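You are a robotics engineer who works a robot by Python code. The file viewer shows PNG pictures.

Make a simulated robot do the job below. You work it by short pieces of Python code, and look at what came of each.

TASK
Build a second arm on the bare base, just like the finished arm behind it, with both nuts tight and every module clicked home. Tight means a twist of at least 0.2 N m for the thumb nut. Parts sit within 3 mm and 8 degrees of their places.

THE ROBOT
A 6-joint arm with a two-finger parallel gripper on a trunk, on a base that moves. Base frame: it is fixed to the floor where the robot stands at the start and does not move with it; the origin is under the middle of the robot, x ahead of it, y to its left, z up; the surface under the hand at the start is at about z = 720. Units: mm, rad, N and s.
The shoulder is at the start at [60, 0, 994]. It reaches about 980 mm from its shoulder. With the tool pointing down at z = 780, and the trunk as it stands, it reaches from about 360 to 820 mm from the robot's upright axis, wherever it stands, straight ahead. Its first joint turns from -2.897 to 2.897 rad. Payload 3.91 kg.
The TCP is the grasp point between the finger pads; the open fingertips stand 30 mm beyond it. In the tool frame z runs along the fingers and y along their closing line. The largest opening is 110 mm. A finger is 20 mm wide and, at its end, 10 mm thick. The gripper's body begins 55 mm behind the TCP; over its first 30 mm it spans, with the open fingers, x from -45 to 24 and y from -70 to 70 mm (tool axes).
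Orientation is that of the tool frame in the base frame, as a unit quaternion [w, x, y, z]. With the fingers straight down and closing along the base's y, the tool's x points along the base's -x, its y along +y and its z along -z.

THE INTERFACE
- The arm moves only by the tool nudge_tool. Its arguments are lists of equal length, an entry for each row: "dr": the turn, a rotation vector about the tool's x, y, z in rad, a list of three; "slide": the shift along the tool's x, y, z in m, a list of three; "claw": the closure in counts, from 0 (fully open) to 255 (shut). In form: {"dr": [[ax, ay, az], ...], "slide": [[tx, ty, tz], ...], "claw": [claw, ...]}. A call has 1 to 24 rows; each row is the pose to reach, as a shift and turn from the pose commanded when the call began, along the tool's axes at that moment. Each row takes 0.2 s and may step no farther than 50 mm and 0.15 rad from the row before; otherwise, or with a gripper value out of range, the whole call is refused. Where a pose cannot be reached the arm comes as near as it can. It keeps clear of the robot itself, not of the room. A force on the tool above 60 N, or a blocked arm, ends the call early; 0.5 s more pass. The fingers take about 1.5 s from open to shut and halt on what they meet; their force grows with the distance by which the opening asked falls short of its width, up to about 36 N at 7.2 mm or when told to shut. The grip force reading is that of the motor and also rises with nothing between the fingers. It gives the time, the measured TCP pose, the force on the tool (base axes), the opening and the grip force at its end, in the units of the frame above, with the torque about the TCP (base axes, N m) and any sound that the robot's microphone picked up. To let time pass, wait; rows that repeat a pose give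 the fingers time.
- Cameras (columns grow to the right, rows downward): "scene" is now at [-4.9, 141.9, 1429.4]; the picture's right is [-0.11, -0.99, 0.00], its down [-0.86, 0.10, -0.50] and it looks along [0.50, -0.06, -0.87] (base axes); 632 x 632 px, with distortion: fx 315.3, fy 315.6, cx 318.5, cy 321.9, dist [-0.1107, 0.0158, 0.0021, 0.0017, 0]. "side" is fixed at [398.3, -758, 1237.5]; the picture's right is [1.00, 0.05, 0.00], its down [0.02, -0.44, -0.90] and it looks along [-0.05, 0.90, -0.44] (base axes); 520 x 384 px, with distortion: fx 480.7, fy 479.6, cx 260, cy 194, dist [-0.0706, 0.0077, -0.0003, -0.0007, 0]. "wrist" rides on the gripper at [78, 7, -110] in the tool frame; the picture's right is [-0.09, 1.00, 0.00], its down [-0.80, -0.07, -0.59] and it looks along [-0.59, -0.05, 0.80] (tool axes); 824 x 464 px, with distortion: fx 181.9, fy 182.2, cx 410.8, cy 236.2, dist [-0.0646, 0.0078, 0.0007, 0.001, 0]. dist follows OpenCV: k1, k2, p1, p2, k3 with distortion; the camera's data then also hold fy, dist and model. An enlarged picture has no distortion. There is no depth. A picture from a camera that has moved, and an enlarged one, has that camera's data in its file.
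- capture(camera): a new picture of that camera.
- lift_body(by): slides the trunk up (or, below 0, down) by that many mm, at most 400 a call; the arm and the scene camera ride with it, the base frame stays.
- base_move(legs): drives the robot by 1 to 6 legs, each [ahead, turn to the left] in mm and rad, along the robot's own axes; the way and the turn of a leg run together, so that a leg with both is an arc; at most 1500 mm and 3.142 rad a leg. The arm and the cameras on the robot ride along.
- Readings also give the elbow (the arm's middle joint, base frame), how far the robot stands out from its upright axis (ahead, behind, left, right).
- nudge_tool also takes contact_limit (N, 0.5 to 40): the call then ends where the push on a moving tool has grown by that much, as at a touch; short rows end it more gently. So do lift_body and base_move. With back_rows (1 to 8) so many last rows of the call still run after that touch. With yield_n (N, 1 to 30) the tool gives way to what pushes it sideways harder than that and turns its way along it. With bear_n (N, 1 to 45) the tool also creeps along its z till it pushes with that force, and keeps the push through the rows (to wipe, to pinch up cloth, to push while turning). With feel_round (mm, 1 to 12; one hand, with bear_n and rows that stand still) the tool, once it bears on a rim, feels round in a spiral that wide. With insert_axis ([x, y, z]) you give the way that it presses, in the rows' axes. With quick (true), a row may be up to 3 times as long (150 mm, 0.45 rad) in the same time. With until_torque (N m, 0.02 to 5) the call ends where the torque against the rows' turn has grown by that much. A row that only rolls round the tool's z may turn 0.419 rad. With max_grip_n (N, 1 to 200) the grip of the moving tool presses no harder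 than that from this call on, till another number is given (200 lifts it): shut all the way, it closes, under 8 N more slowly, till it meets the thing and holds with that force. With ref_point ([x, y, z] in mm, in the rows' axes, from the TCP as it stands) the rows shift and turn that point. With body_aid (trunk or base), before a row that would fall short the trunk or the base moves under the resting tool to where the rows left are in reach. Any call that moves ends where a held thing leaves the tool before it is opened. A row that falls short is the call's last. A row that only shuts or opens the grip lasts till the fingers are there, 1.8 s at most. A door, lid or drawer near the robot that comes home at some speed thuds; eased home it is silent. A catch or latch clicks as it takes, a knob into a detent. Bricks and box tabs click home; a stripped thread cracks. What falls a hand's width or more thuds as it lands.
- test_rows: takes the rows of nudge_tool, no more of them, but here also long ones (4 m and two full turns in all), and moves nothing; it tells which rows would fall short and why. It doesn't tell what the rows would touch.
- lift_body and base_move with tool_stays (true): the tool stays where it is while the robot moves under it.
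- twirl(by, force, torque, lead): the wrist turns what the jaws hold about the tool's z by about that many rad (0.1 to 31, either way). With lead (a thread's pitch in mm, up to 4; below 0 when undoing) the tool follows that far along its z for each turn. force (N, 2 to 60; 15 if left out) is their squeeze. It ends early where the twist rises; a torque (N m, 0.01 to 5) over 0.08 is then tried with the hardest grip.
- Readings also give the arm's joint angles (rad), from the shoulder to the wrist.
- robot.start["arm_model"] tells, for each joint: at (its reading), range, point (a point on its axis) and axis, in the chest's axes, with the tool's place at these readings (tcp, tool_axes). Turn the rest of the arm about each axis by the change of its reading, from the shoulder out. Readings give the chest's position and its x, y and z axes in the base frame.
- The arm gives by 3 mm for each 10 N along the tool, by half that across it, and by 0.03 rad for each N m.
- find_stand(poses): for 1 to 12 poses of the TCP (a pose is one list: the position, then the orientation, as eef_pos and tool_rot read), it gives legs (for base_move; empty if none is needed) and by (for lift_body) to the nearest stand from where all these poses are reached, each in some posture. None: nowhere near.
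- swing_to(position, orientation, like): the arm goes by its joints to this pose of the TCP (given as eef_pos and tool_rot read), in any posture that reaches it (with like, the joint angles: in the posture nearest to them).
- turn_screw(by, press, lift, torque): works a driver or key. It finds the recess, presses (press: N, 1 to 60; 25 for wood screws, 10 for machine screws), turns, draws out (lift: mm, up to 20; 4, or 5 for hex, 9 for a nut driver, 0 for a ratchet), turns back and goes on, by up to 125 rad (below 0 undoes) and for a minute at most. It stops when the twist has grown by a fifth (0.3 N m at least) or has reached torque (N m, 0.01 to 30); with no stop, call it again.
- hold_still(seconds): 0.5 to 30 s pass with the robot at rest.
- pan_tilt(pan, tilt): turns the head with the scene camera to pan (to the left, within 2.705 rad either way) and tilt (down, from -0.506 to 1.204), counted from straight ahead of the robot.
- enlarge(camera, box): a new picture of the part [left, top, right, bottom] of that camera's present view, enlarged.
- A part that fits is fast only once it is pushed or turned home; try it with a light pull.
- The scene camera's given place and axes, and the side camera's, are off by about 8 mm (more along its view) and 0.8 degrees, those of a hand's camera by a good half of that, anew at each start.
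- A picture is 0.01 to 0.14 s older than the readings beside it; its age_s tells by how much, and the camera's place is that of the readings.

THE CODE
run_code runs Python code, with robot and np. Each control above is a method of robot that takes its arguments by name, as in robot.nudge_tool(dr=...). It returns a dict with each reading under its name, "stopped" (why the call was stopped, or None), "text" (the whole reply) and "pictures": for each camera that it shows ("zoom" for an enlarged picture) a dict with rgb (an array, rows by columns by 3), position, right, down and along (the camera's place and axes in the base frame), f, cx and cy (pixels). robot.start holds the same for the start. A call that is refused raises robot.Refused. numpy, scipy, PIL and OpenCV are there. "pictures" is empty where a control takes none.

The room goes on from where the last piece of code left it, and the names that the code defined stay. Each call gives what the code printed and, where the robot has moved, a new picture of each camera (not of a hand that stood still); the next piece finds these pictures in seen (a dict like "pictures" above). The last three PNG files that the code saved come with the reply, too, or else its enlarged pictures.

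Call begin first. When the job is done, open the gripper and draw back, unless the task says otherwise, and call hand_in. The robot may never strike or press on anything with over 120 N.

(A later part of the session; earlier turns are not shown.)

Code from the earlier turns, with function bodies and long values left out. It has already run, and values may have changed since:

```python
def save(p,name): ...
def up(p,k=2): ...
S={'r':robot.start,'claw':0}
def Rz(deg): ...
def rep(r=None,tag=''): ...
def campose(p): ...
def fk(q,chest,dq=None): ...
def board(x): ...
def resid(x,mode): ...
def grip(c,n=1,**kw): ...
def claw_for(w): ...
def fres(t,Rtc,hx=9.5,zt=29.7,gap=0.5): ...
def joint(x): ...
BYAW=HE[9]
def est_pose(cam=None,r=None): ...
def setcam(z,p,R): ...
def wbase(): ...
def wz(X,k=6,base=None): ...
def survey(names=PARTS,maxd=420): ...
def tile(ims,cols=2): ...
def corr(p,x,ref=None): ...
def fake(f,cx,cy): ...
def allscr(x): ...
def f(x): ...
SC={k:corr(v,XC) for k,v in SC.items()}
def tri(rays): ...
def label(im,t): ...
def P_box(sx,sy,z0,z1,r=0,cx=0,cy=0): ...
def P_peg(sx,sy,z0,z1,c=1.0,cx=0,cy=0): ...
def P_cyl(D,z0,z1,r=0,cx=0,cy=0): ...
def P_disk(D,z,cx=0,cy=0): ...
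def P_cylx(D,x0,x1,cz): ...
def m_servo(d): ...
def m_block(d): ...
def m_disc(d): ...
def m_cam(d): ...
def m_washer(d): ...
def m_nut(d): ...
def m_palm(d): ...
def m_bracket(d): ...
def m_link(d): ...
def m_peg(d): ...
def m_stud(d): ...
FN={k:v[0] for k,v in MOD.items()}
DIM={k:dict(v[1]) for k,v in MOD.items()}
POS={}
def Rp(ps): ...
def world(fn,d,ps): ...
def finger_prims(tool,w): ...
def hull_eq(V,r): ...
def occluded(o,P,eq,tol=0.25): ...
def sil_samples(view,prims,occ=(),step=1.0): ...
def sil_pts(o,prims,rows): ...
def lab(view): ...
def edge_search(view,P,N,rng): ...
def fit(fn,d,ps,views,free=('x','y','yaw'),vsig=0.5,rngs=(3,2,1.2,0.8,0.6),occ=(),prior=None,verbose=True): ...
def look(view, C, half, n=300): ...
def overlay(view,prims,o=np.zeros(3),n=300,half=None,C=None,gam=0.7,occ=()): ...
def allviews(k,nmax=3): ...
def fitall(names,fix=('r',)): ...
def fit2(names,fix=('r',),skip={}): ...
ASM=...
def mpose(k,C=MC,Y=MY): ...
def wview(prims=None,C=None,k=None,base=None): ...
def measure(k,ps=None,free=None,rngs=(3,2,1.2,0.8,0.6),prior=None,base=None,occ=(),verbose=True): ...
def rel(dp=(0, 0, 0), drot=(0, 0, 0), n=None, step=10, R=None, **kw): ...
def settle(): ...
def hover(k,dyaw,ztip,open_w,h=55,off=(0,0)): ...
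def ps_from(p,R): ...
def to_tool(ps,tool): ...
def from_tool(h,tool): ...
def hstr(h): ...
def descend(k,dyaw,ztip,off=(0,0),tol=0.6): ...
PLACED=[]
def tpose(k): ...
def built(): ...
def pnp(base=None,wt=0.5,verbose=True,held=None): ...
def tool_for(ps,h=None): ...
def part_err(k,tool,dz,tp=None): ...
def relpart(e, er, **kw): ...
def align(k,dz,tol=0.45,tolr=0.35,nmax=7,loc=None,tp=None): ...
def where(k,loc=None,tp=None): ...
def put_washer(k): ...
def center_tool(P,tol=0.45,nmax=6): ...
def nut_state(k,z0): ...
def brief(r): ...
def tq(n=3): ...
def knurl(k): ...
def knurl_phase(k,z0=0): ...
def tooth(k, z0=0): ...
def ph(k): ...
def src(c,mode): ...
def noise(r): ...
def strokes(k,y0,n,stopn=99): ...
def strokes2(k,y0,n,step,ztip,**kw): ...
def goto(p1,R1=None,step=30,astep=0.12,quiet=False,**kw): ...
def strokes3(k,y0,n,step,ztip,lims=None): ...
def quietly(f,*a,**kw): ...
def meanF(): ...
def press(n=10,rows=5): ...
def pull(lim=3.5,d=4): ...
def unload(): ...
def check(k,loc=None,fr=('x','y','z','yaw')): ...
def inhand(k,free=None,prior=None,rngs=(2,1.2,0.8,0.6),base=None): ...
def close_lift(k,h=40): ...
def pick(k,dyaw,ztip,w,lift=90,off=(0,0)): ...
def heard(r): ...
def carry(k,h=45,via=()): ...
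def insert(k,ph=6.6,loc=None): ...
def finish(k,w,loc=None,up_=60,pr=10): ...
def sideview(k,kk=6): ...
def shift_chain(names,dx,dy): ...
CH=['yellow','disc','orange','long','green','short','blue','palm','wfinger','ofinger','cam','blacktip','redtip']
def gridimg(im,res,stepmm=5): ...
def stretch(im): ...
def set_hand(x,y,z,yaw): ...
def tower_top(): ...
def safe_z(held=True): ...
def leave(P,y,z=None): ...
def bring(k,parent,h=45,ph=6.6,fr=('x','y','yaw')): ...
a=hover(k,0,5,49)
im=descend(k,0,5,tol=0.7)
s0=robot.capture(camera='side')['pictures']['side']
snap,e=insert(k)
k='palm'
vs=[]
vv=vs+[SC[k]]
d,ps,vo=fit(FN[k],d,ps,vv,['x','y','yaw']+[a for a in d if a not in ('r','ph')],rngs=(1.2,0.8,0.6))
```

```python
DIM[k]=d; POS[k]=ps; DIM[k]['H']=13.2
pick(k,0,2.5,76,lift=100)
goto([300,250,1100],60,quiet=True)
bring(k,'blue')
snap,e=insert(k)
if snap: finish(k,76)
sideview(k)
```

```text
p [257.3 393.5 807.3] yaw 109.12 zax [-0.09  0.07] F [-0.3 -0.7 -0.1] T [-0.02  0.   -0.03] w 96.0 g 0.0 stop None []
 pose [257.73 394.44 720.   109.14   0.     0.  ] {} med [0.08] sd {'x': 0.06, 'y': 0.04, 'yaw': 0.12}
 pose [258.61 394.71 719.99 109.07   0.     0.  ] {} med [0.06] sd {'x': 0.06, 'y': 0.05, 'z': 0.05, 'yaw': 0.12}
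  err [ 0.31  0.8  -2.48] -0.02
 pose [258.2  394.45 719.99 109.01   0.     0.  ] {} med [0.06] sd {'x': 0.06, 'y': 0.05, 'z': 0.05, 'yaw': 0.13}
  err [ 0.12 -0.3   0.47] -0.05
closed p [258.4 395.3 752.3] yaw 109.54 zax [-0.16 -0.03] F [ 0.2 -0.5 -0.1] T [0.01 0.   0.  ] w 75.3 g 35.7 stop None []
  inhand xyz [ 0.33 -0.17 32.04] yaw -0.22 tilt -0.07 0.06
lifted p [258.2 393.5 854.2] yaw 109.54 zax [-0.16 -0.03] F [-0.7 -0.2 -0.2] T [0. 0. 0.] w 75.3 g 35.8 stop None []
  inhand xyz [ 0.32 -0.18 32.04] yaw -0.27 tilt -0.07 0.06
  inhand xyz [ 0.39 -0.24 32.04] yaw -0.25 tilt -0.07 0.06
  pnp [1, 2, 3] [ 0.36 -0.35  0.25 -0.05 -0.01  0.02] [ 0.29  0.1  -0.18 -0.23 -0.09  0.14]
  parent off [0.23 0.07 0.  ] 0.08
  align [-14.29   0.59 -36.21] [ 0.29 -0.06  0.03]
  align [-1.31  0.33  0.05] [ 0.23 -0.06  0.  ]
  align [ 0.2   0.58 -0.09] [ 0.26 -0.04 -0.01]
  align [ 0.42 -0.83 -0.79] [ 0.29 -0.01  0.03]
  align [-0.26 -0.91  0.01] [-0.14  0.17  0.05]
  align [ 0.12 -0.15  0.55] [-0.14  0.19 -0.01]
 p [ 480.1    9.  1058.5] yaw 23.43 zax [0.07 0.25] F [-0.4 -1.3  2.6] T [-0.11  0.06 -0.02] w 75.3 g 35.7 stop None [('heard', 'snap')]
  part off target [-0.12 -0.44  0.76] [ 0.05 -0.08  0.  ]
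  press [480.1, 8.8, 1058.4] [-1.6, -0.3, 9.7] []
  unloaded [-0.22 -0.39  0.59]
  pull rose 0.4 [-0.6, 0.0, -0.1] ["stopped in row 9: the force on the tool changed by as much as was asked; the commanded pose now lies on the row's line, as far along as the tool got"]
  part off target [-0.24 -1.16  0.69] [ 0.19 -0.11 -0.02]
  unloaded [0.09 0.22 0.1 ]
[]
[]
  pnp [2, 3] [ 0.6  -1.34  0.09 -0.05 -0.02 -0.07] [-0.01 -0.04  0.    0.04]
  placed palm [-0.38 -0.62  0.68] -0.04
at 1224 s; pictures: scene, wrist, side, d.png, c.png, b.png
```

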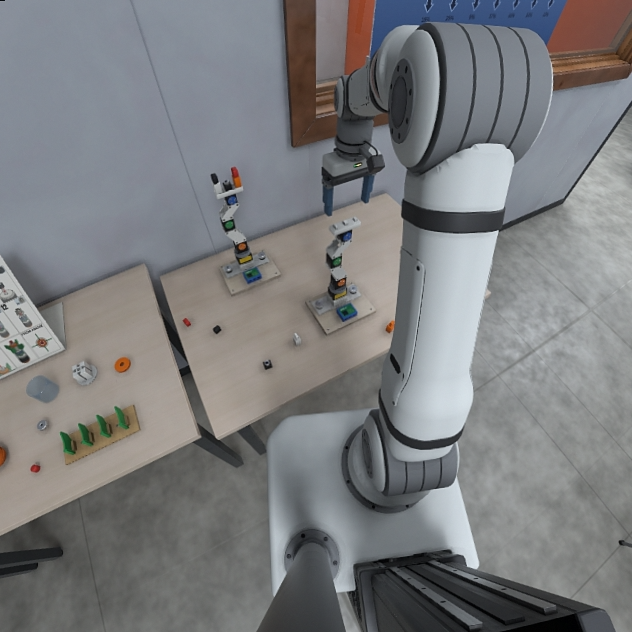

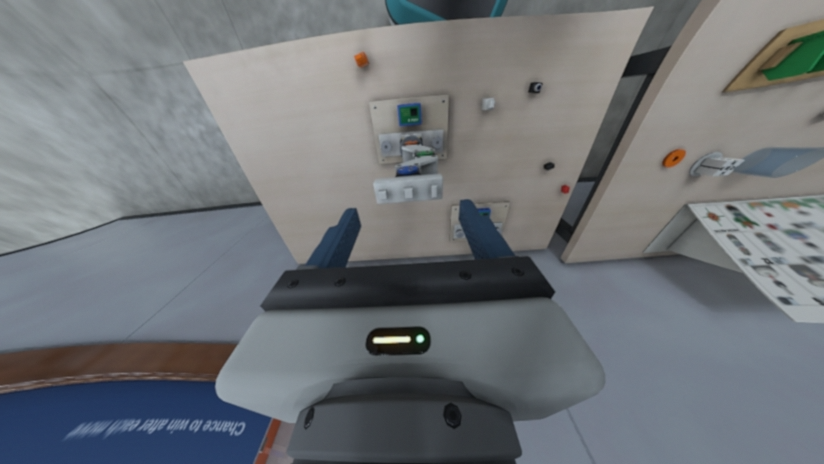

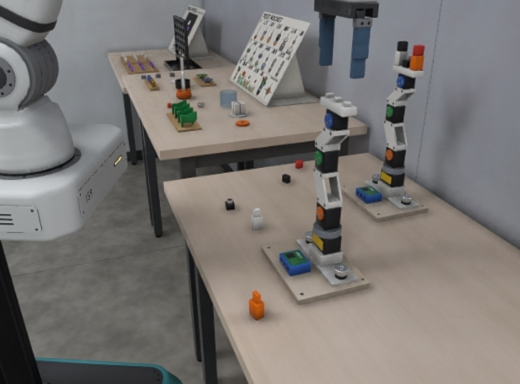

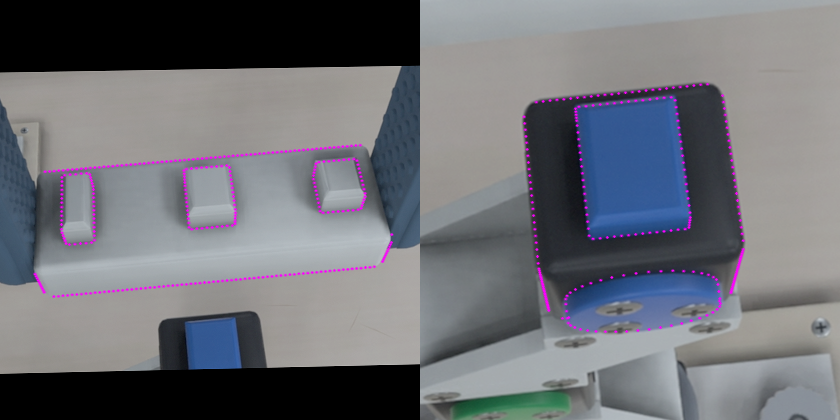

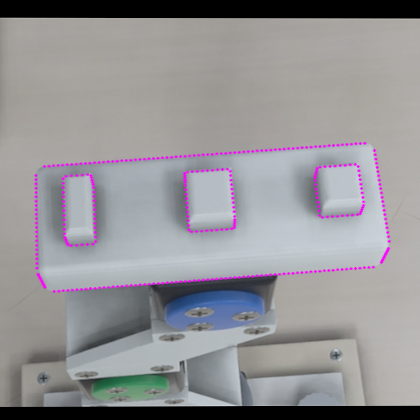

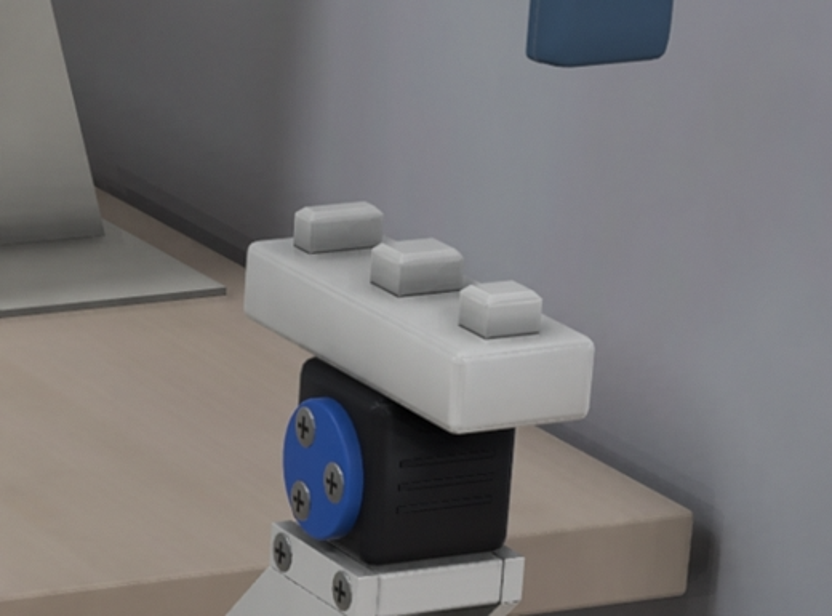

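```python
def loc_on(parent,k,show=False):
    def f():
        tool=pnp(held=k if k not in PLACED else None,verbose=False); b=setcam(wbase(),*tool)
        occ=(world(FN[k],DIM[k],from_tool(S['hand'],tool)) if S['claw']==255 else world(FN[k],DIM[k],tpose(k)))+sum([world(FN[j],DIM[j],tpose(j)) for j in PLACED if j!=parent],[])
        ps,v,im=measure(parent,tpose(parent),free=['x','y'],base=b,rngs=(1.2,0.8,0.6),occ=occ,verbose=False,prior={'x':0.7,'y':0.7})
        o=ps[:3]-tpose(parent)[:3]; S['lim']=im; print('   (parent off',Rz(BYAW).T@o,')')
        if np.abs(o).max()>1.8: o=o*0
        return tool[0]-o,tool[1]
    return f
ASM['palm']=(ASM['palm'][0],ASM['palm'][1],ASM['palm'][2]+0.3)
for j in ('wfinger','ofinger','cam'): ASM[j]=(ASM[j][0],ASM[j][1],ASM['palm'][2]+13.5)
k='cam'; DIM[k]['H']=15.6
leave([275,240,900],16)
pick(k,90,2.5,21.4,lift=100)
goto([300,200,1110],60,quiet=True)
bring(k,'palm')
L=loc_on('palm',k)
snap,e=insert(k,loc=L); save(S['lim'],'e.png')
if snap: finish(k,21.4,loc=L)
sideview(k)
```

```text
p [274.1 237.7 807.7] yaw 16.44 zax [-0.05  0.34] F [0.2 0.3 0.3] T [-0.03  0.04  0.  ] w 41.9 g 0.1 stop None []
 pose [272.81 238.58 720.   -73.76   0.     0.  ] {} med [0.08] sd {'x': 0.08, 'y': 0.07, 'yaw': 0.67}
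 pose [272.56 237.83 720.   -74.03   0.     0.  ] {} med [0.08] sd {'x': 0.09, 'y': 0.06, 'z': 0.05, 'yaw': 0.75}
  err [ 0.11  0.29 -2.11] -0.47
 pose [272.23 237.71 720.   -73.96   0.     0.  ] {} med [0.07] sd {'x': 0.09, 'y': 0.06, 'z': 0.05, 'yaw': 0.74}
  err [-0.18 -0.4  -0.46] 0.44
closed p [271.6 237.4 752.2] yaw 15.63 zax [-0.2  -0.26] F [-0.9  0.  -0.5] T [0.02 0.03 0.03] w 21.2 g 36.5 stop None []
  inhand xyz [ 0.32 -0.03 32.72] yaw -89.79 tilt 0.17 0.19
lifted p [271.8 238.9 853.1] yaw 15.63 zax [-0.2  -0.26] F [ 0.   0.5 -0.1] T [0.01 0.03 0.03] w 21.2 g 36.1 stop None []
  inhand xyz [ 0.31 -0.05 32.72] yaw -89.71 tilt 0.17 0.19
  inhand xyz [ 0.23 -0.06 32.72] yaw -89.71 tilt 0.17 0.19
  pnp [1, 2, 3] [ 0.47 -0.02 -0.82  0.01 -0.03 -0.01] [-0.06 -0.11 -0.04  0.16  0.1  -0.06]
  parent off [0.31 0.02 0.  ] 0.09
   (parent off [0.02 0.01 0.  ] )
  align [ -0.78 -14.85 -35.13] [ 0.12 -0.12  0.  ]
   (parent off [-0.07  0.19  0.  ] )
  align [ 0.53  0.13 -1.14] [ 0.12 -0.1   0.02]
   (parent off [-0.45 -0.12  0.  ] )
  align [ 0.5  -0.04 -0.78] [-0.15  0.09 -0.05]
   (parent off [0.25 0.4  0.  ] )
  align [0.29 0.03 0.82] [-0.24  0.06 -0.03]
 p [ 478.2    8.1 1073.3] yaw 112.84 zax [0.38 0.16] F [ 0.3 -1.2  3.1] T [-0.03 -0.04  0.02] w 21.2 g 35.3 stop None [('heard', 'snap')]
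   (parent off [-0.7   0.98  0.  ] )
  part off target [ 0.01 -0.43  1.19] [ 0.11 -0.21 -0.02]
  press [478.6, 7.9, 1073.2] [0.0, -0.8, 9.4] []
  unloaded [ 0.41 -0.23  0.77]
  pull rose 0.0 [0.5, -0.1, 0.8] ["stopped in row 7: the force on the tool changed by as much as was asked; the commanded pose now lies on the row's line, as far along as the tool got"]
   (parent off [0.08 0.55 0.  ] )
  part off target [ 0.08 -0.28  0.86] [ 0.19 -0.05  0.  ]
  unloaded [ 0.12 -0.3  -0.01]
[]
[]
   (parent off [0.25 0.68 0.  ] )
  placed cam [-0.03 -0.81  2.32] -0.08
at 1262 s; pictures: scene, wrist, side, e.png, c.png, b.png
```

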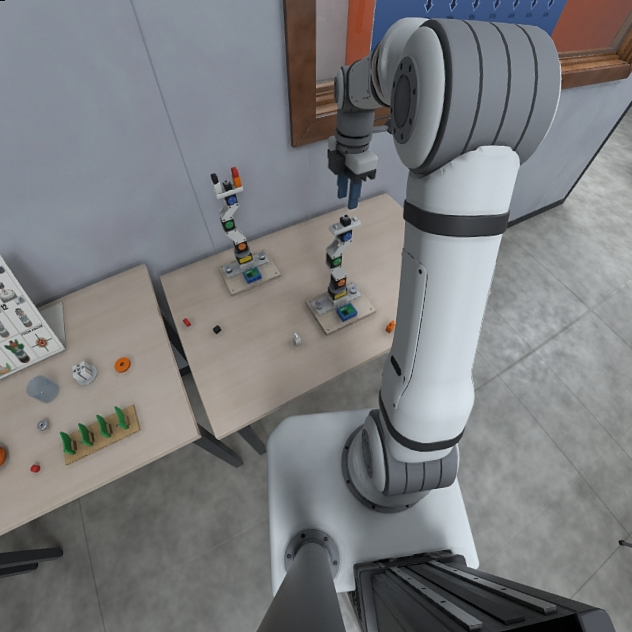

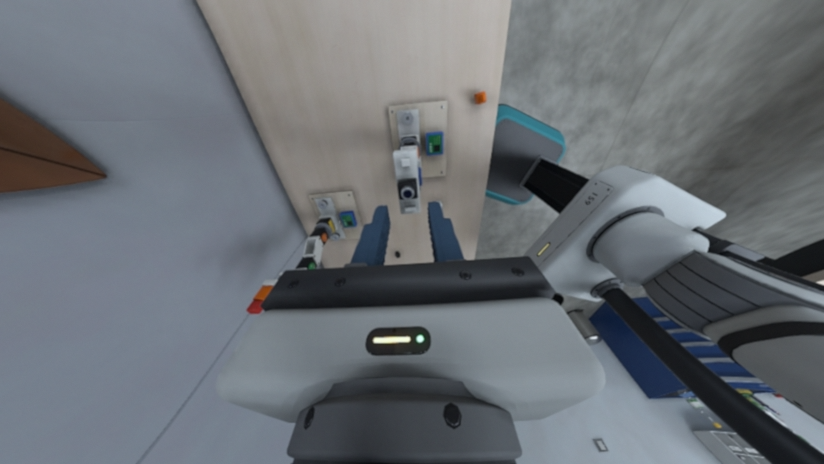

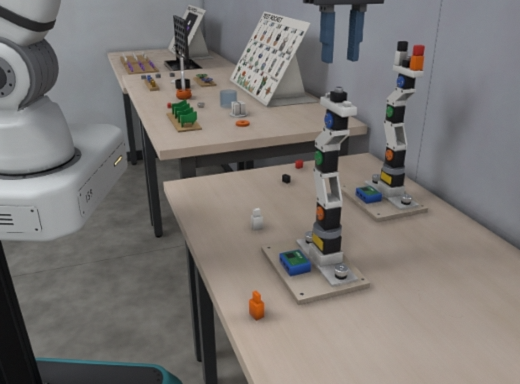

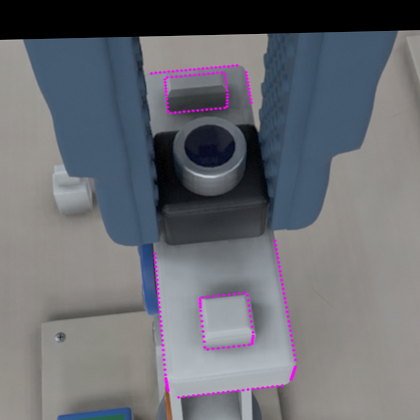

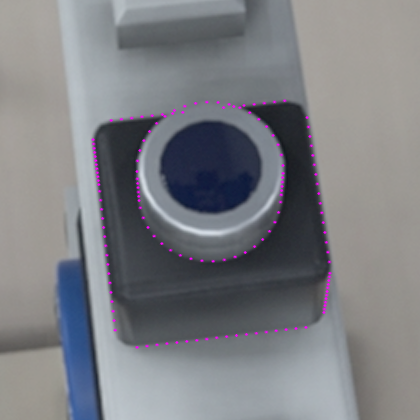

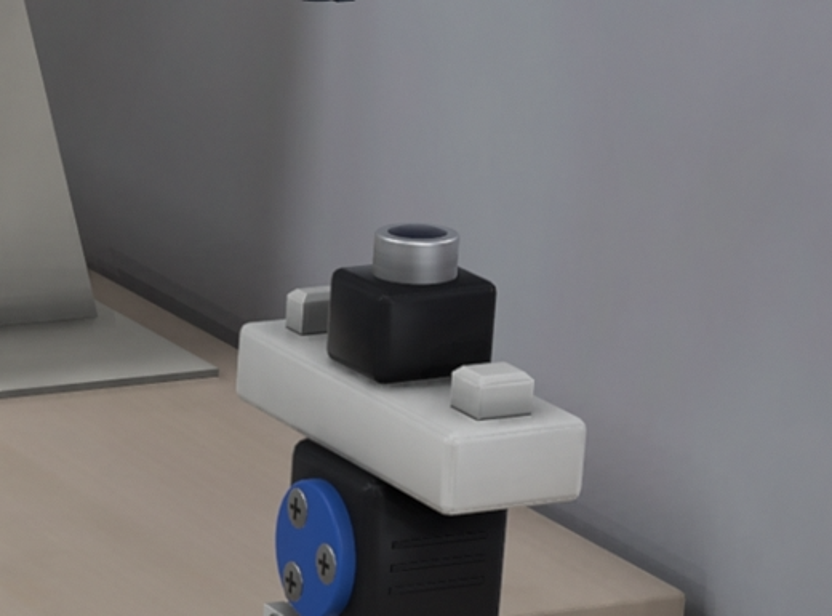

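```python
ASM['palm']=(ASM['palm'][0],ASM['palm'][1],ASM['palm'][2]+0.5)
for j in ('wfinger','ofinger','cam'): ASM[j]=(ASM[j][0],ASM[j][1],ASM['palm'][2]+13.5)
k='wfinger'; DIM[k]['H']=30.3
leave([335,160,900],113.7)
pick(k,90,4,22,lift=100)
bring(k,'palm')
L=loc_on('palm',k)
snap,e=insert(k,loc=L); save(S['lim'],'e.png')
if snap: finish(k,22,loc=L,up_=70)
sideview(k)
```

```text
p [340.8 149.8 809. ] yaw 113.67 zax [ 0. -0.] F [0.4 0.3 0.2] T [0.04 0.   0.01] w 41.4 g 0.1 stop None []
 pose [340.27 150.27 720.    23.66   0.     0.  ] {} med [0.05] sd {'x': 0.07, 'y': 0.1, 'yaw': 0.7}
 pose [340.94 150.32 719.99  23.47   0.     0.  ] {} med [0.06] sd {'x': 0.07, 'y': 0.11, 'z': 0.05, 'yaw': 0.67}
  err [ 0.06 -0.77 -3.35] -0.2
 pose [339.9  149.79 719.99  23.49   0.     0.  ] {} med [0.05] sd {'x': 0.07, 'y': 0.1, 'z': 0.05, 'yaw': 0.68}
  err [ 0.13  0.23 -0.66] -0.12
closed p [339.1 149.3 755.1] yaw 113.67 zax [ 0.1  -0.06] F [-0.6 -0.2 -0.3] T [ 0.   -0.03  0.  ] w 21.6 g 36.2 stop None []
  inhand xyz [-0.14 -0.17 34.54] yaw -90.29 tilt 0.11 0.10
lifted p [339.7 149.6 854.7] yaw 113.67 zax [ 0.1  -0.06] F [0.3 0.5 0.5] T [ 0.   -0.02 -0.02] w 21.5 g 36.0 stop None []
  inhand xyz [-0.07 -0.16 34.54] yaw -90.32 tilt 0.11 0.10
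  inhand xyz [-0.11 -0.11 34.54] yaw -90.24 tilt 0.11 0.10
  pnp [1, 2, 3] [ 0.74 -0.33 -0.04  0.03 -0.05 -0.07] [-0.12 -0.27 -0.11  0.32  0.25 -0.06]
  parent off [ 0.34 -0.05  0.  ] 0.09
   (parent off [0.03 0.03 0.  ] )
  align [ -0.94 -14.99 -35.08] [-0.03 -0.05  0.28]
   (parent off [ 0.02 -0.    0.  ] )
  align [-0.58  0.23 -0.22] [-0.07 -0.08  0.31]
   (parent off [-0.12  0.09  0.  ] )
  align [ 0.26 -0.46 -0.2 ] [-0.02 -0.01 -0.22]
   (parent off [-0.13  0.12  0.  ] )
  align [ 0.25 -0.49 -0.29] [-0.02 -0.02 -0.21]
   (parent off [ 0.01 -0.03  0.  ] )
  align [-0.82  0.03  0.14] [-0.06 -0.08 -0.21]
   (parent off [-0.3  0.3  0. ] )
  align [-0.09 -0.35 -0.82] [0.01 0.02 0.08]
 p [ 468.4   35.6 1074.1] yaw 113.10 zax [ 0.03 -0.16] F [-0.9 -0.4  0. ] T [-0.05  0.01  0.  ] w 21.5 g 36.0 stop None [('heard', 'snap')]
   (parent off [0.31 0.8  0.  ] )
  part off target [ 0.14 -0.14  0.25] [-0.08  0.05 -0.29]
  press [468.3, 35.0, 1075.2] [0.6, 0.1, 10.1] []
  unloaded [-0.12 -0.49  0.95]
  pull rose -0.4 [0.6, 0.1, -0.5] ["stopped in row 9: the force on the tool changed by as much as was asked; the commanded pose now lies on the row's line, as far along as the tool got"]
   (parent off [0.1  0.82 0.  ] )
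  part off target [ 0.11 -0.2   0.22] [-0.07  0.02 -0.3 ]
  unloaded [ 0.02 -0.42  0.5 ]
[]
[]
   (parent off [-0.43  0.42  0.  ] )
  placed wfinger [-0.02  0.27 -1.29] 0.11
at 1297 s; pictures: scene, wrist, side, e.png, c.png, b.png
```

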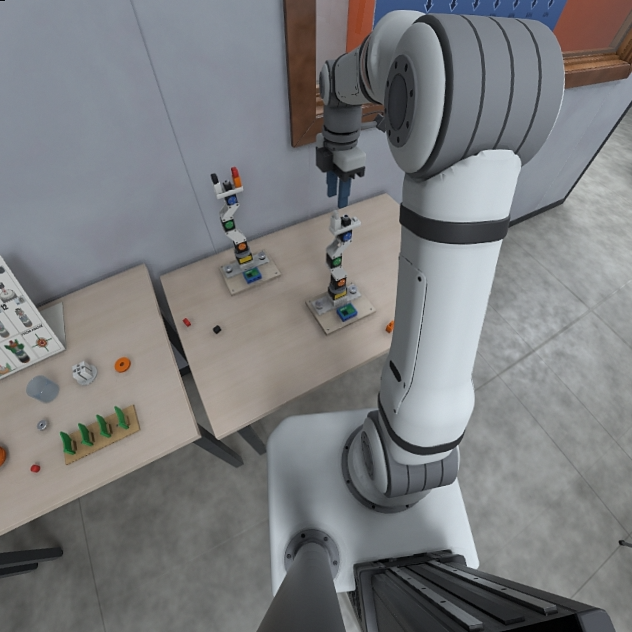

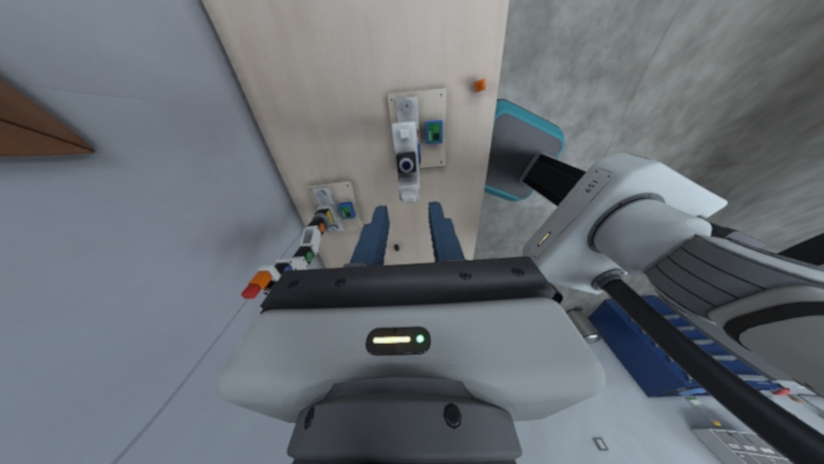

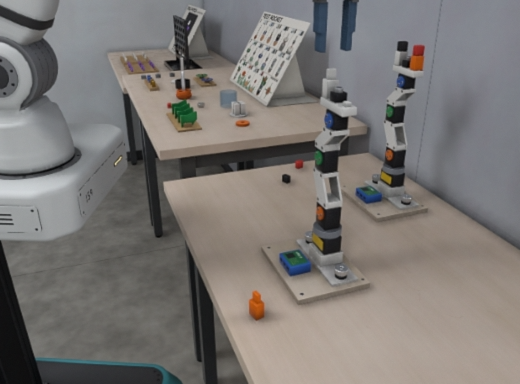

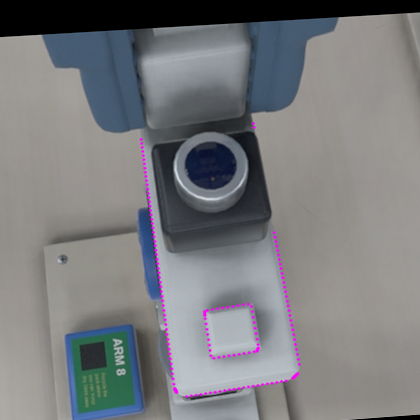

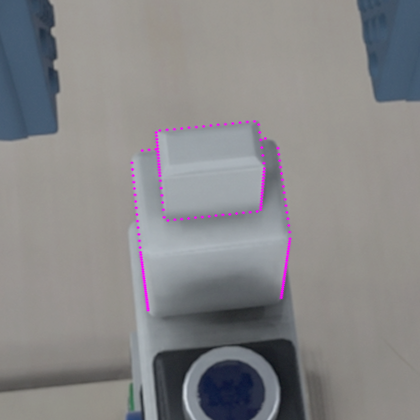

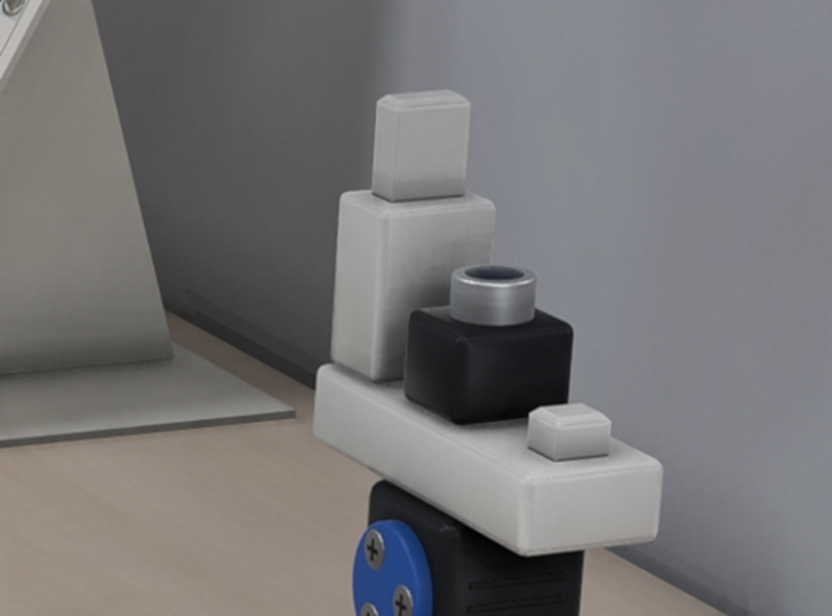

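```python
k='ofinger'; DIM[k]['H']=30
leave([350,-140,900],37.3)
pick(k,90,4,22,lift=100)
bring(k,'palm')
L=loc_on('palm',k)
snap,e=insert(k,loc=L); save(S['lim'],'e.png')
if snap: finish(k,22,loc=L,up_=70)
sideview(k)
```

```text
p [ 355.6 -135.8  807.8] yaw 37.45 zax [-0.18 -0.18] F [ 0.3  0.5 -0.1] T [-0.05  0.    0.01] w 41.5 g 0.1 stop None []
 pose [ 355.3  -134.58  720.    -53.18    0.      0.  ] {} med [0.05] sd {'x': 0.09, 'y': 0.07, 'yaw': 0.6}
 pose [ 355.4  -134.54  720.    -53.45    0.      0.  ] {} med [0.05] sd {'x': 0.09, 'y': 0.07, 'z': 0.05, 'yaw': 0.58}
  err [-0.3  -0.08 -2.52] -0.18
 pose [ 355.57 -134.66  720.    -53.42    0.      0.  ] {} med [0.06] sd {'x': 0.09, 'y': 0.07, 'z': 0.05, 'yaw': 0.57}
  err [-0.24  0.04 -0.63] -0.15
closed p [ 356.2 -134.9  755.2] yaw 36.25 zax [0. 0.] F [ 0.3 -0.2  0.6] T [-0.03 -0.02 -0.03] w 21.6 g 36.0 stop None []
  inhand xyz [-0.02 -0.13 34.62] yaw -89.36 tilt 0.02 -0.05
lifted p [ 354.8 -135.3  853.6] yaw 36.25 zax [0. 0.] F [ 0.2 -0.2  0.1] T [0.02 0.   0.01] w 21.5 g 35.4 stop None []
  inhand xyz [-0.03 -0.15 34.62] yaw -89.35 tilt 0.02 -0.05
  inhand xyz [ 0.11 -0.18 34.62] yaw -89.03 tilt 0.02 -0.05
  pnp [1, 2, 3] [ 1.3   0.16 -0.22 -0.04 -0.08  0.09] [-0.24 -0.07  0.09  0.24  0.15 -0.2 ]
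  parent off [-0.28  0.43  0.  ] 0.28
   (parent off [ 0.16 -0.01  0.  ] )
  align [ -1.74 -13.56 -35.62] [-0.08 -0.03 -0.37]
   (parent off [-0.12 -0.08  0.  ] )
  align [ 0.59 -1.22 -1.06] [-0.11 -0.02 -0.35]
   (parent off [0.09 0.06 0.  ] )
  align [-0.32  0.11 -0.57] [-0.09 -0.02 -0.35]
   (parent off [-0.03 -0.04  0.  ] )
  align [-0.22 -0.65 -0.03] [-0.1  -0.02  0.09]
   (parent off [-0.02 -0.03  0.  ] )
  align [-0.33 -0.64  0.06] [-0.1  -0.02  0.15]
   (parent off [ 0.08 -0.06  0.  ] )
  align [-0.32 -0.62  0.  ] [-0.11 -0.04  0.15]
   (parent off [0.01 0.08 0.  ] )
  align [0.08 0.41 0.16] [-0.08 -0.01  0.15]
 p [ 491.   -18.5 1075.5] yaw 111.92 zax [-0.19  0.13] F [ 0.2 -0.6  3.2] T [ 0.   -0.02  0.  ] w 21.5 g 36.2 stop None [('heard', 'snap')]
   (parent off [-0.16 -0.31  0.  ] )
  part off target [0.32 0.02 0.01] [ 0.04 -0.02 -0.15]
  press [490.0, -18.1, 1074.3] [-0.1, -0.7, 12.0] []
  unloaded [ 0.33 -0.15  0.51]
  pull rose -0.3 [0.1, -0.2, -0.4] ["stopped in row 8: the force on the tool changed by as much as was asked; the commanded pose now lies on the row's line, as far along as the tool got"]
   (parent off [ 0.15 -0.94  0.  ] )
  part off target [ 0.34  0.07 -0.06] [ 0.11  0.06 -0.13]
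  unloaded [ 0.43 -0.04 -0.4 ]
[]
[]
   (parent off [ 0.26 -0.32  0.  ] )
  placed ofinger [ 0.19  0.15 -0.04] -0.88
at 1336 s; pictures: scene, wrist, side, e.png, c.png, b.png
```

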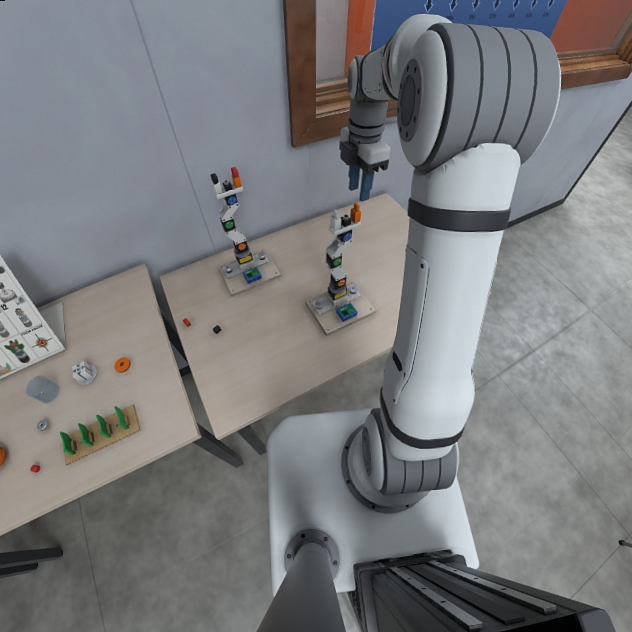

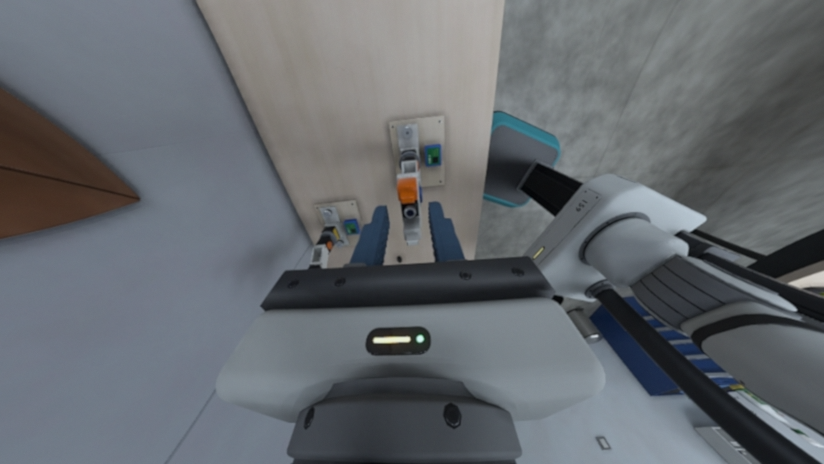

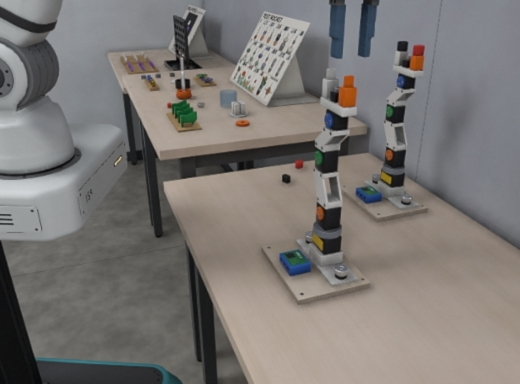

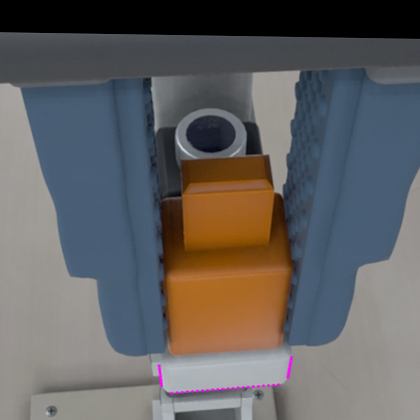

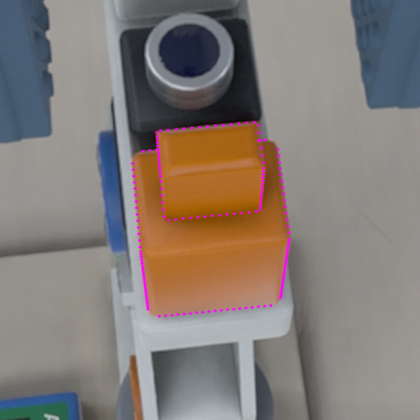

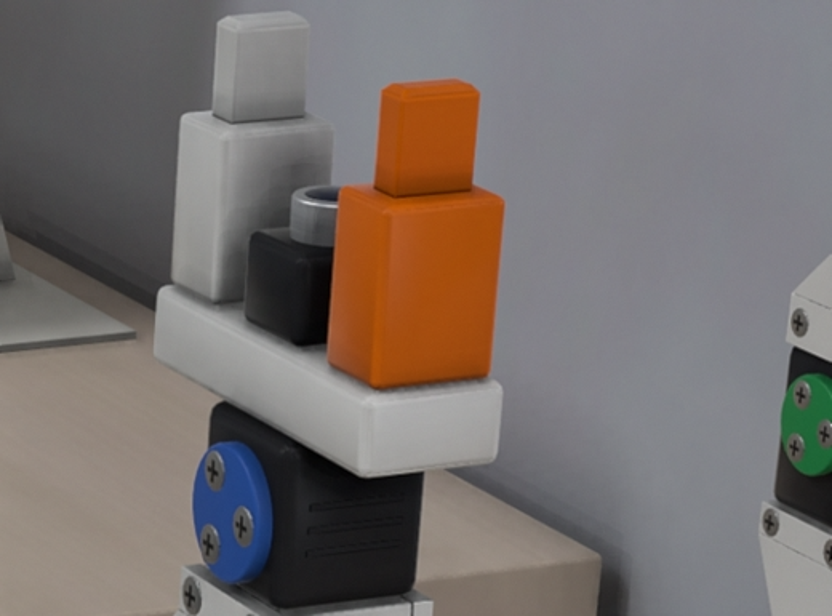

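```python
for j in ('blacktip','redtip'): ASM[j]=(ASM[j][0],ASM[j][1],ASM['wfinger'][2]+30.1)
print({j:np.round(ASM[j],1).tolist() for j in CH})
k='blacktip'
leave([400,385,900],-45)
pick(k,0,2.5,13.5,lift=100)
h=S['hand']; set_hand(h[0][0],h[0][1],h[0][2],0); inhand(k,free=['x','y'])
goto([400,250,1170],23,quiet=True)
bring(k,'wfinger',h=50,fr=('x','y'))
h=S['hand']; set_hand(h[0][0],h[0][1],h[0][2],0); inhand(k,free=['x','y'])
L=loc_on('wfinger',k)
align(k,20,loc=L); save(S['lim'],'e.png')
sideview(k)
```

```text
{'yellow': [24.3, -0.5, 29.9], 'disc': [24.3, -0.5, 63.0], 'orange': [24.3, -0.5, 77.0], 'long': [24.3, -0.5, 121.0], 'green': [24.3, 19.5, 178.9], 'short': [24.3, 19.5, 218.8], 'blue': [24.3, -6.5, 262.8], 'palm': [24.3, -6.5, 293.6], 'wfinger': [24.3, 21.5, 307.1], 'ofinger': [24.3, -34.5, 307.1], 'cam': [24.3, -6.5, 307.1], 'blacktip': [24.3, 21.5, 337.2], 'redtip': [24.3, -34.5, 337.2]}
 p [403.4 391.7 808. ] yaw -44.92 zax [-0.06  0.15] F [0.6 0.1 0.1] T [-0.01  0.03 -0.03] w 34.4 g 0.0 stop None []
 pose [402.58 391.3  720.   -44.27   0.     0.  ] {} med [0.07] sd {'x': 0.1, 'y': 0.11, 'yaw': 0.59}
 pose [403.04 391.15 720.   -44.18   0.     0.  ] {} med [0.09] sd {'x': 0.11, 'y': 0.12, 'z': 0.05, 'yaw': 0.61}
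  err [ 0.72  0.45 -1.49] -0.2
 pose [403.58 391.94 720.   -44.11   0.     0.  ] {} med [0.07] sd {'x': 0.11, 'y': 0.12, 'z': 0.05, 'yaw': 0.64}
  err [ 0.67 -0.63 -0.65] -0.14
closed p [402.5 392.2 753.2] yaw -44.05 zax [-0.28 -0.38] F [ 0.3 -0.2  0. ] T [ 0.01  0.   -0.01] w 13.1 g 36.0 stop None []
  inhand xyz [-0.67  0.25 33.53] yaw 0.15 tilt 0.47 0.11
lifted p [401.9 390.3 855. ] yaw -44.05 zax [-0.28 -0.38] F [-0.9 -0.6  0.4] T [ 0.01 -0.01  0.  ] w 13.0 g 35.9 stop None []
  inhand xyz [-0.71  0.27 33.53] yaw 0.19 tilt 0.47 0.11
  inhand xyz [-0.72 -0.04 33.53] yaw 0.00 tilt 0.00 0.00
  inhand xyz [-0.77  0.13 33.53] yaw -0.27 tilt -0.00 -0.00
  pnp [0, 2, 3] [ 0.09 -0.5  -0.13 -0.04  0.02 -0.02] [-0.18 -0.06 -0.04  0.09  0.2  -0.03]
  parent off [-0.89 -0.99  0.  ] 0.0
  inhand xyz [-0.79  0.27 33.53] yaw 0.00 tilt 0.00 0.00
   (parent off [-0.04 -0.    0.  ] )
  align [-15.35  -1.02 -29.67] [-0.17  0.22  0.35]
   (parent off [0.49 0.04 0.  ] )
  align [-0.   -0.32 -0.75] [-0.18  0.12 -0.15]
at 1360 s; pictures: scene, wrist, side, d.png, e.png, b.png
```

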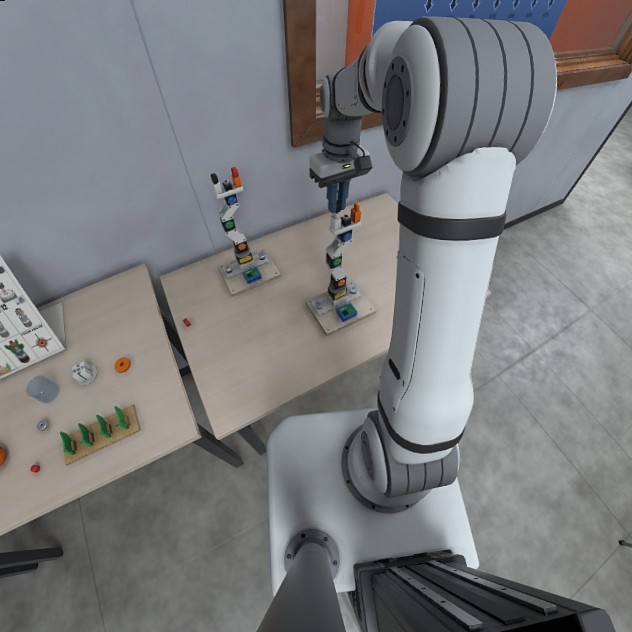

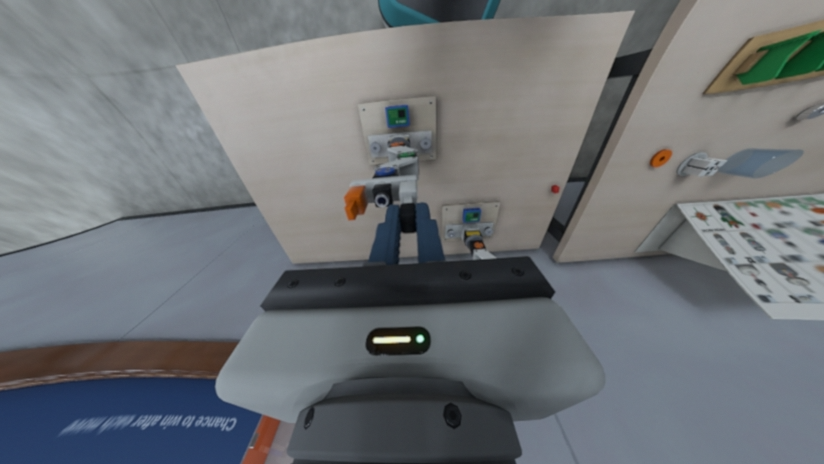

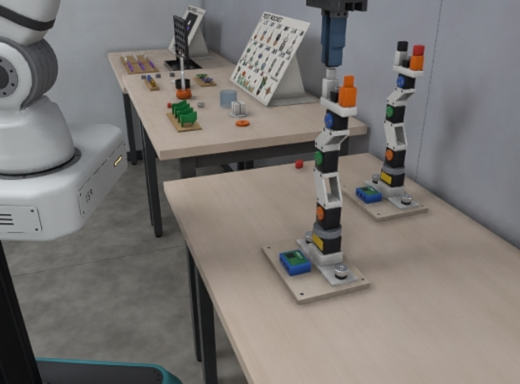

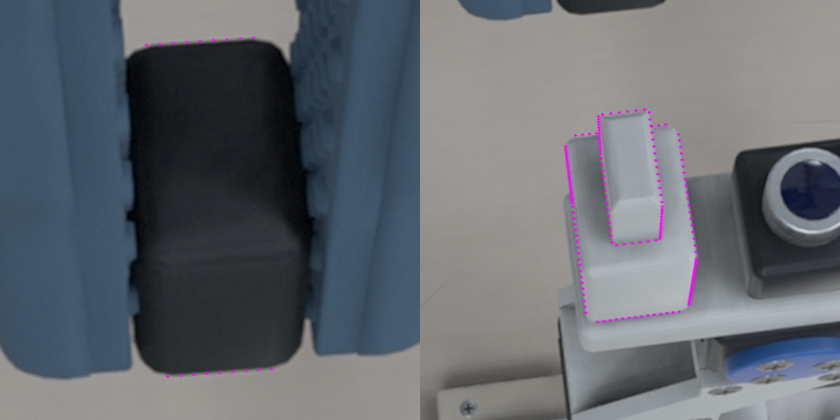

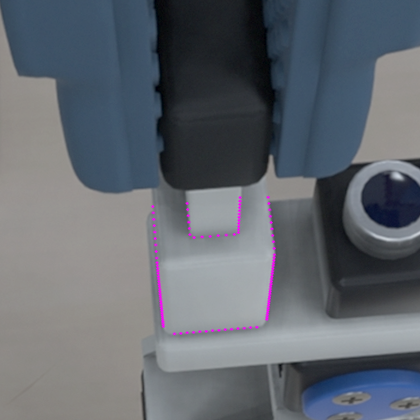

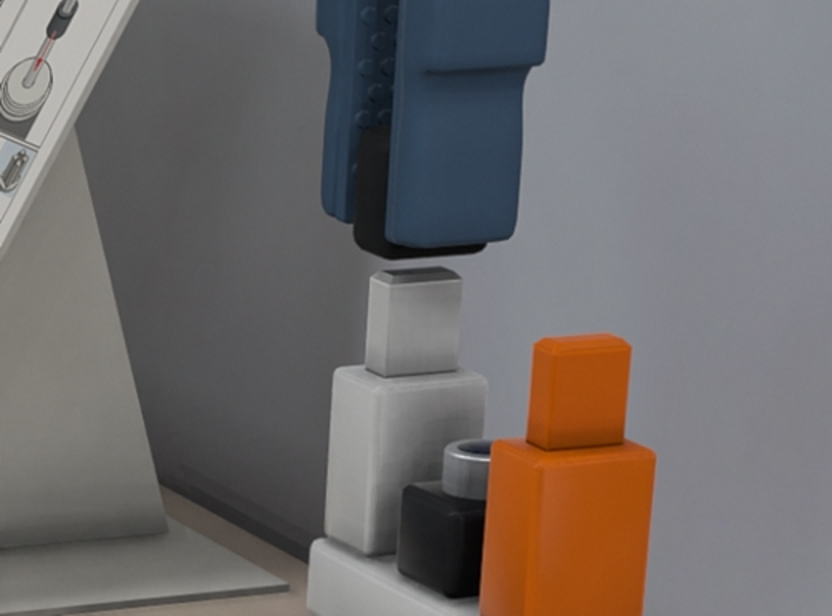

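```python
h=S['hand']; set_hand(h[0][0],-0.12,h[0][2],0)
align(k,19,loc=L)
r=rel((0,0,-7),step=0.5,contact_limit=5); rep(); snap=heard(r); e=where(k,L)
if not r['stopped']:
    r=rel((0,0,-e[2]-0.7),step=0.6,contact_limit=7); rep(); snap=snap or heard(r); e=where(k,L)
print(snap); sideview(k)
```

```text
(parent off [ 0.49 -0.03  0.  ] )
  align [-0.02  0.08 -1.7 ] [-0.19  0.12 -0.14]
   (parent off [0.49 0.04 0.  ] )
  align [-0.15  0.07 -0.36] [-0.17  0.13 -0.13]
 p [ 468.1   34.7 1115.3] yaw 23.32 zax [0.07 0.25] F [ 0.2 -0.1  0. ] T [-0.02  0.   -0.01] w 13.0 g 35.8 stop None []
   (parent off [0.76 0.08 0.  ] )
  part off target [-0.02 -0.18 12.05] [ 0.18 -0.15  0.15]
 p [ 467.2   34.4 1105.4] yaw 23.32 zax [ 0.05 -0.22] F [-0.8  0.   2.9] T [0.   0.   0.03] w 13.0 g 35.7 stop None [('heard', 'snap')]
   (parent off [0.81 0.4  0.  ] )
  part off target [-0.11 -0.13  0.59] [-0.29  0.04  0.11]
snap
at 1368 s; pictures: scene, wrist, side, b.png
```

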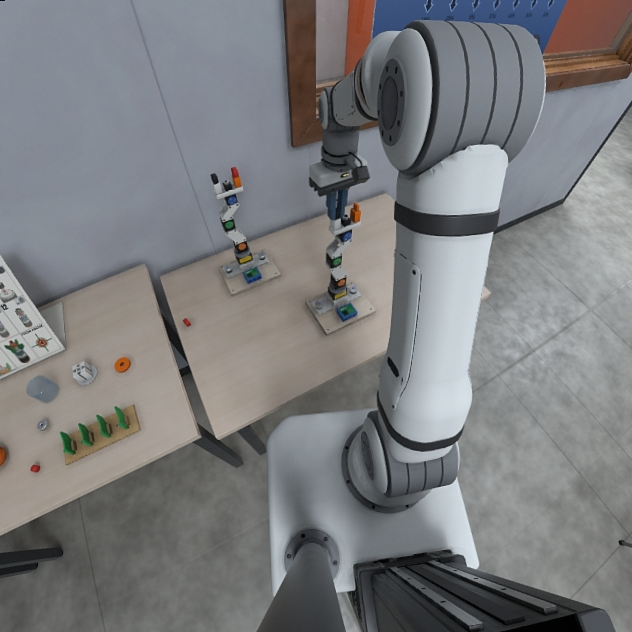

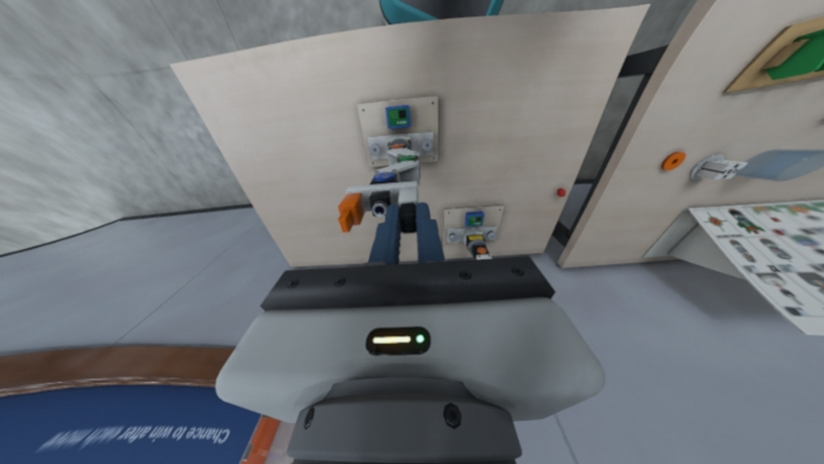

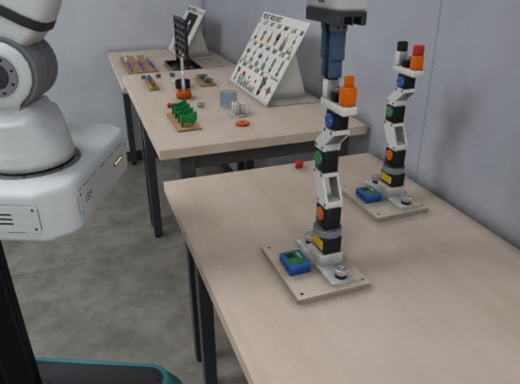

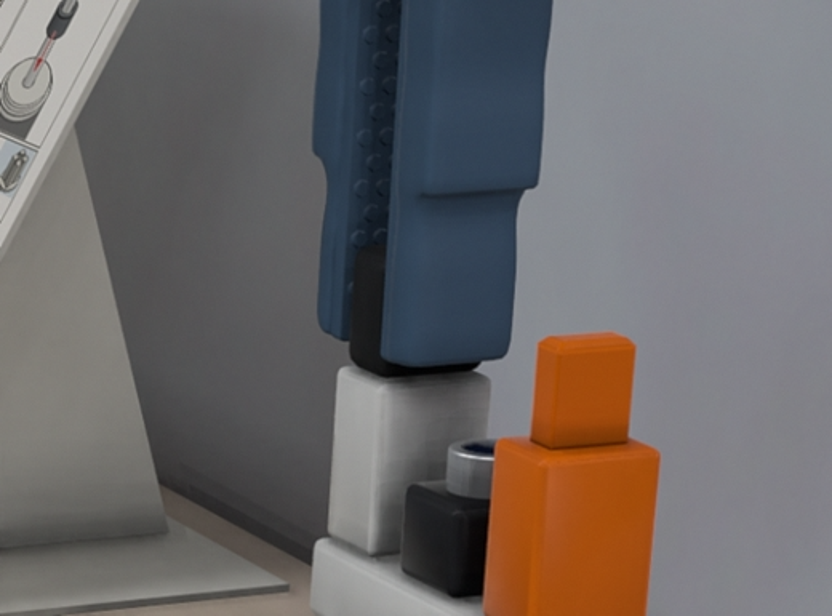

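```python
ok=finish(k,13.5,loc=L,up_=60); assert ok
k='redtip'
leave([410,400,1000],40); goto([439,489,850],40,quiet=True)
pick(k,0,2.5,13.5,lift=100)
h=S['hand']; set_hand(h[0][0],-0.12,h[0][2],0); inhand(k,free=['x'])
goto([400,380,1000],40,quiet=True); goto([400,250,1175],23,quiet=True)
bring(k,'ofinger',h=50,fr=('x','y'))
h=S['hand']; set_hand(h[0][0],-0.12,h[0][2],0); inhand(k,free=['x'])
L=loc_on('ofinger',k)
align(k,19.5,loc=L); save(S['lim'],'e.png')
sideview(k)
```

```text
press [467.1, 34.8, 1105.3] [-0.7, -1.1, 11.1] []
  unloaded [ 0.1  -0.11 -0.07]
  pull rose -0.4 [0.3, -1.8, -0.9] ["stopped in row 7: the force on the tool changed by as much as was asked; the commanded pose now lies on the row's line, as far along as the tool got"]
   (parent off [0.29 0.28 0.  ] )
  part off target [ 0.62 -0.27  0.8 ] [-0.24  0.11  0.13]
  unloaded [-0.45 -0.44 -0.12]
[]
[]
   (parent off [0.33 0.05 0.  ] )
  placed blacktip [-0.31  0.08  0.92] 0.35
 p [441.4 489.5 808.4] yaw 40.13 zax [-0.03 -0.25] F [ 0.2 -0.2  0.1] T [-0.01 -0.01  0.01] w 34.3 g 0.0 stop None []
 pose [438.79 490.53 720.    40.27   0.     0.  ] {} med [0.09] sd {'x': 0.12, 'y': 0.1, 'yaw': 0.59}
 pose [438.83 489.81 720.    40.23   0.     0.  ] {} med [0.07] sd {'x': 0.12, 'y': 0.1, 'z': 0.05, 'yaw': 0.58}
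  err [-0.84 -0.74 -1.86] 0.12
 pose [438.8  489.36 720.    40.18   0.     0.  ] {} med [0.05] sd {'x': 0.12, 'y': 0.09, 'z': 0.05, 'yaw': 0.57}
  err [-0.03 -0.28 -0.67] 0.01
closed p [439.3 489.5 753.4] yaw 40.60 zax [-0.18 -0.19] F [ 0.5 -0.8 -0.1] T [ 0.01 -0.01  0.  ] w 13.2 g 36.3 stop None []
  inhand xyz [-0.23 -0.11 32.89] yaw -0.33 tilt 0.11 -0.24
lifted p [439.9 489.  852.9] yaw 40.60 zax [-0.18 -0.19] F [ 0.8 -0.2 -0.1] T [-0.03 -0.02  0.02] w 13.2 g 35.8 stop None []
  inhand xyz [-0.19 -0.08 32.89] yaw -0.01 tilt 0.11 -0.24
  inhand xyz [-0.2  -0.13 32.89] yaw -0.00 tilt 0.00 0.00
  inhand xyz [-0.23 -0.17 32.89] yaw -0.01 tilt 0.00 -0.00
  pnp [1, 2, 3] [ 0.73 -1.07  0.35 -0.04 -0.02  0.03] [ 0.04 -0.01 -0.06  0.    0.01  0.01]
  parent off [0.5  0.23 0.  ] 0.0
  inhand xyz [-0.22 -0.12 32.89] yaw 0.00 tilt 0.00 0.00
   (parent off [-0.02 -0.02  0.  ] )
  align [-14.59   0.73 -29.91] [-0.02 -0.19 -0.21]
   (parent off [-0.29  0.11  0.  ] )
  align [-0.4 -0.2 -0.2] [ 0.21  0.29 -0.19]
   (parent off [ 0.14 -0.1   0.  ] )
  align [-0.34 -0.53  0.01] [ 0.02 -0.11 -0.18]
   (parent off [-0.25  0.11  0.  ] )
  align [-0.37 -0.38  0.06] [-0.04 -0.21 -0.16]
   (parent off [-0.25  0.17  0.  ] )
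  align [-0.47 -0.37 -0.15] [-0.02 -0.18 -0.17]
   (parent off [-0.48  0.04  0.  ] )
  align [-0.44  0.7   0.46] [0.2  0.31 0.28]
   (parent off [-0.4   0.18  0.  ] )
  align [-0.11 -0.34 -0.28] [0.1  0.07 0.07]
at 1405 s; pictures: scene, wrist, side, d.png, e.png, b.png
```

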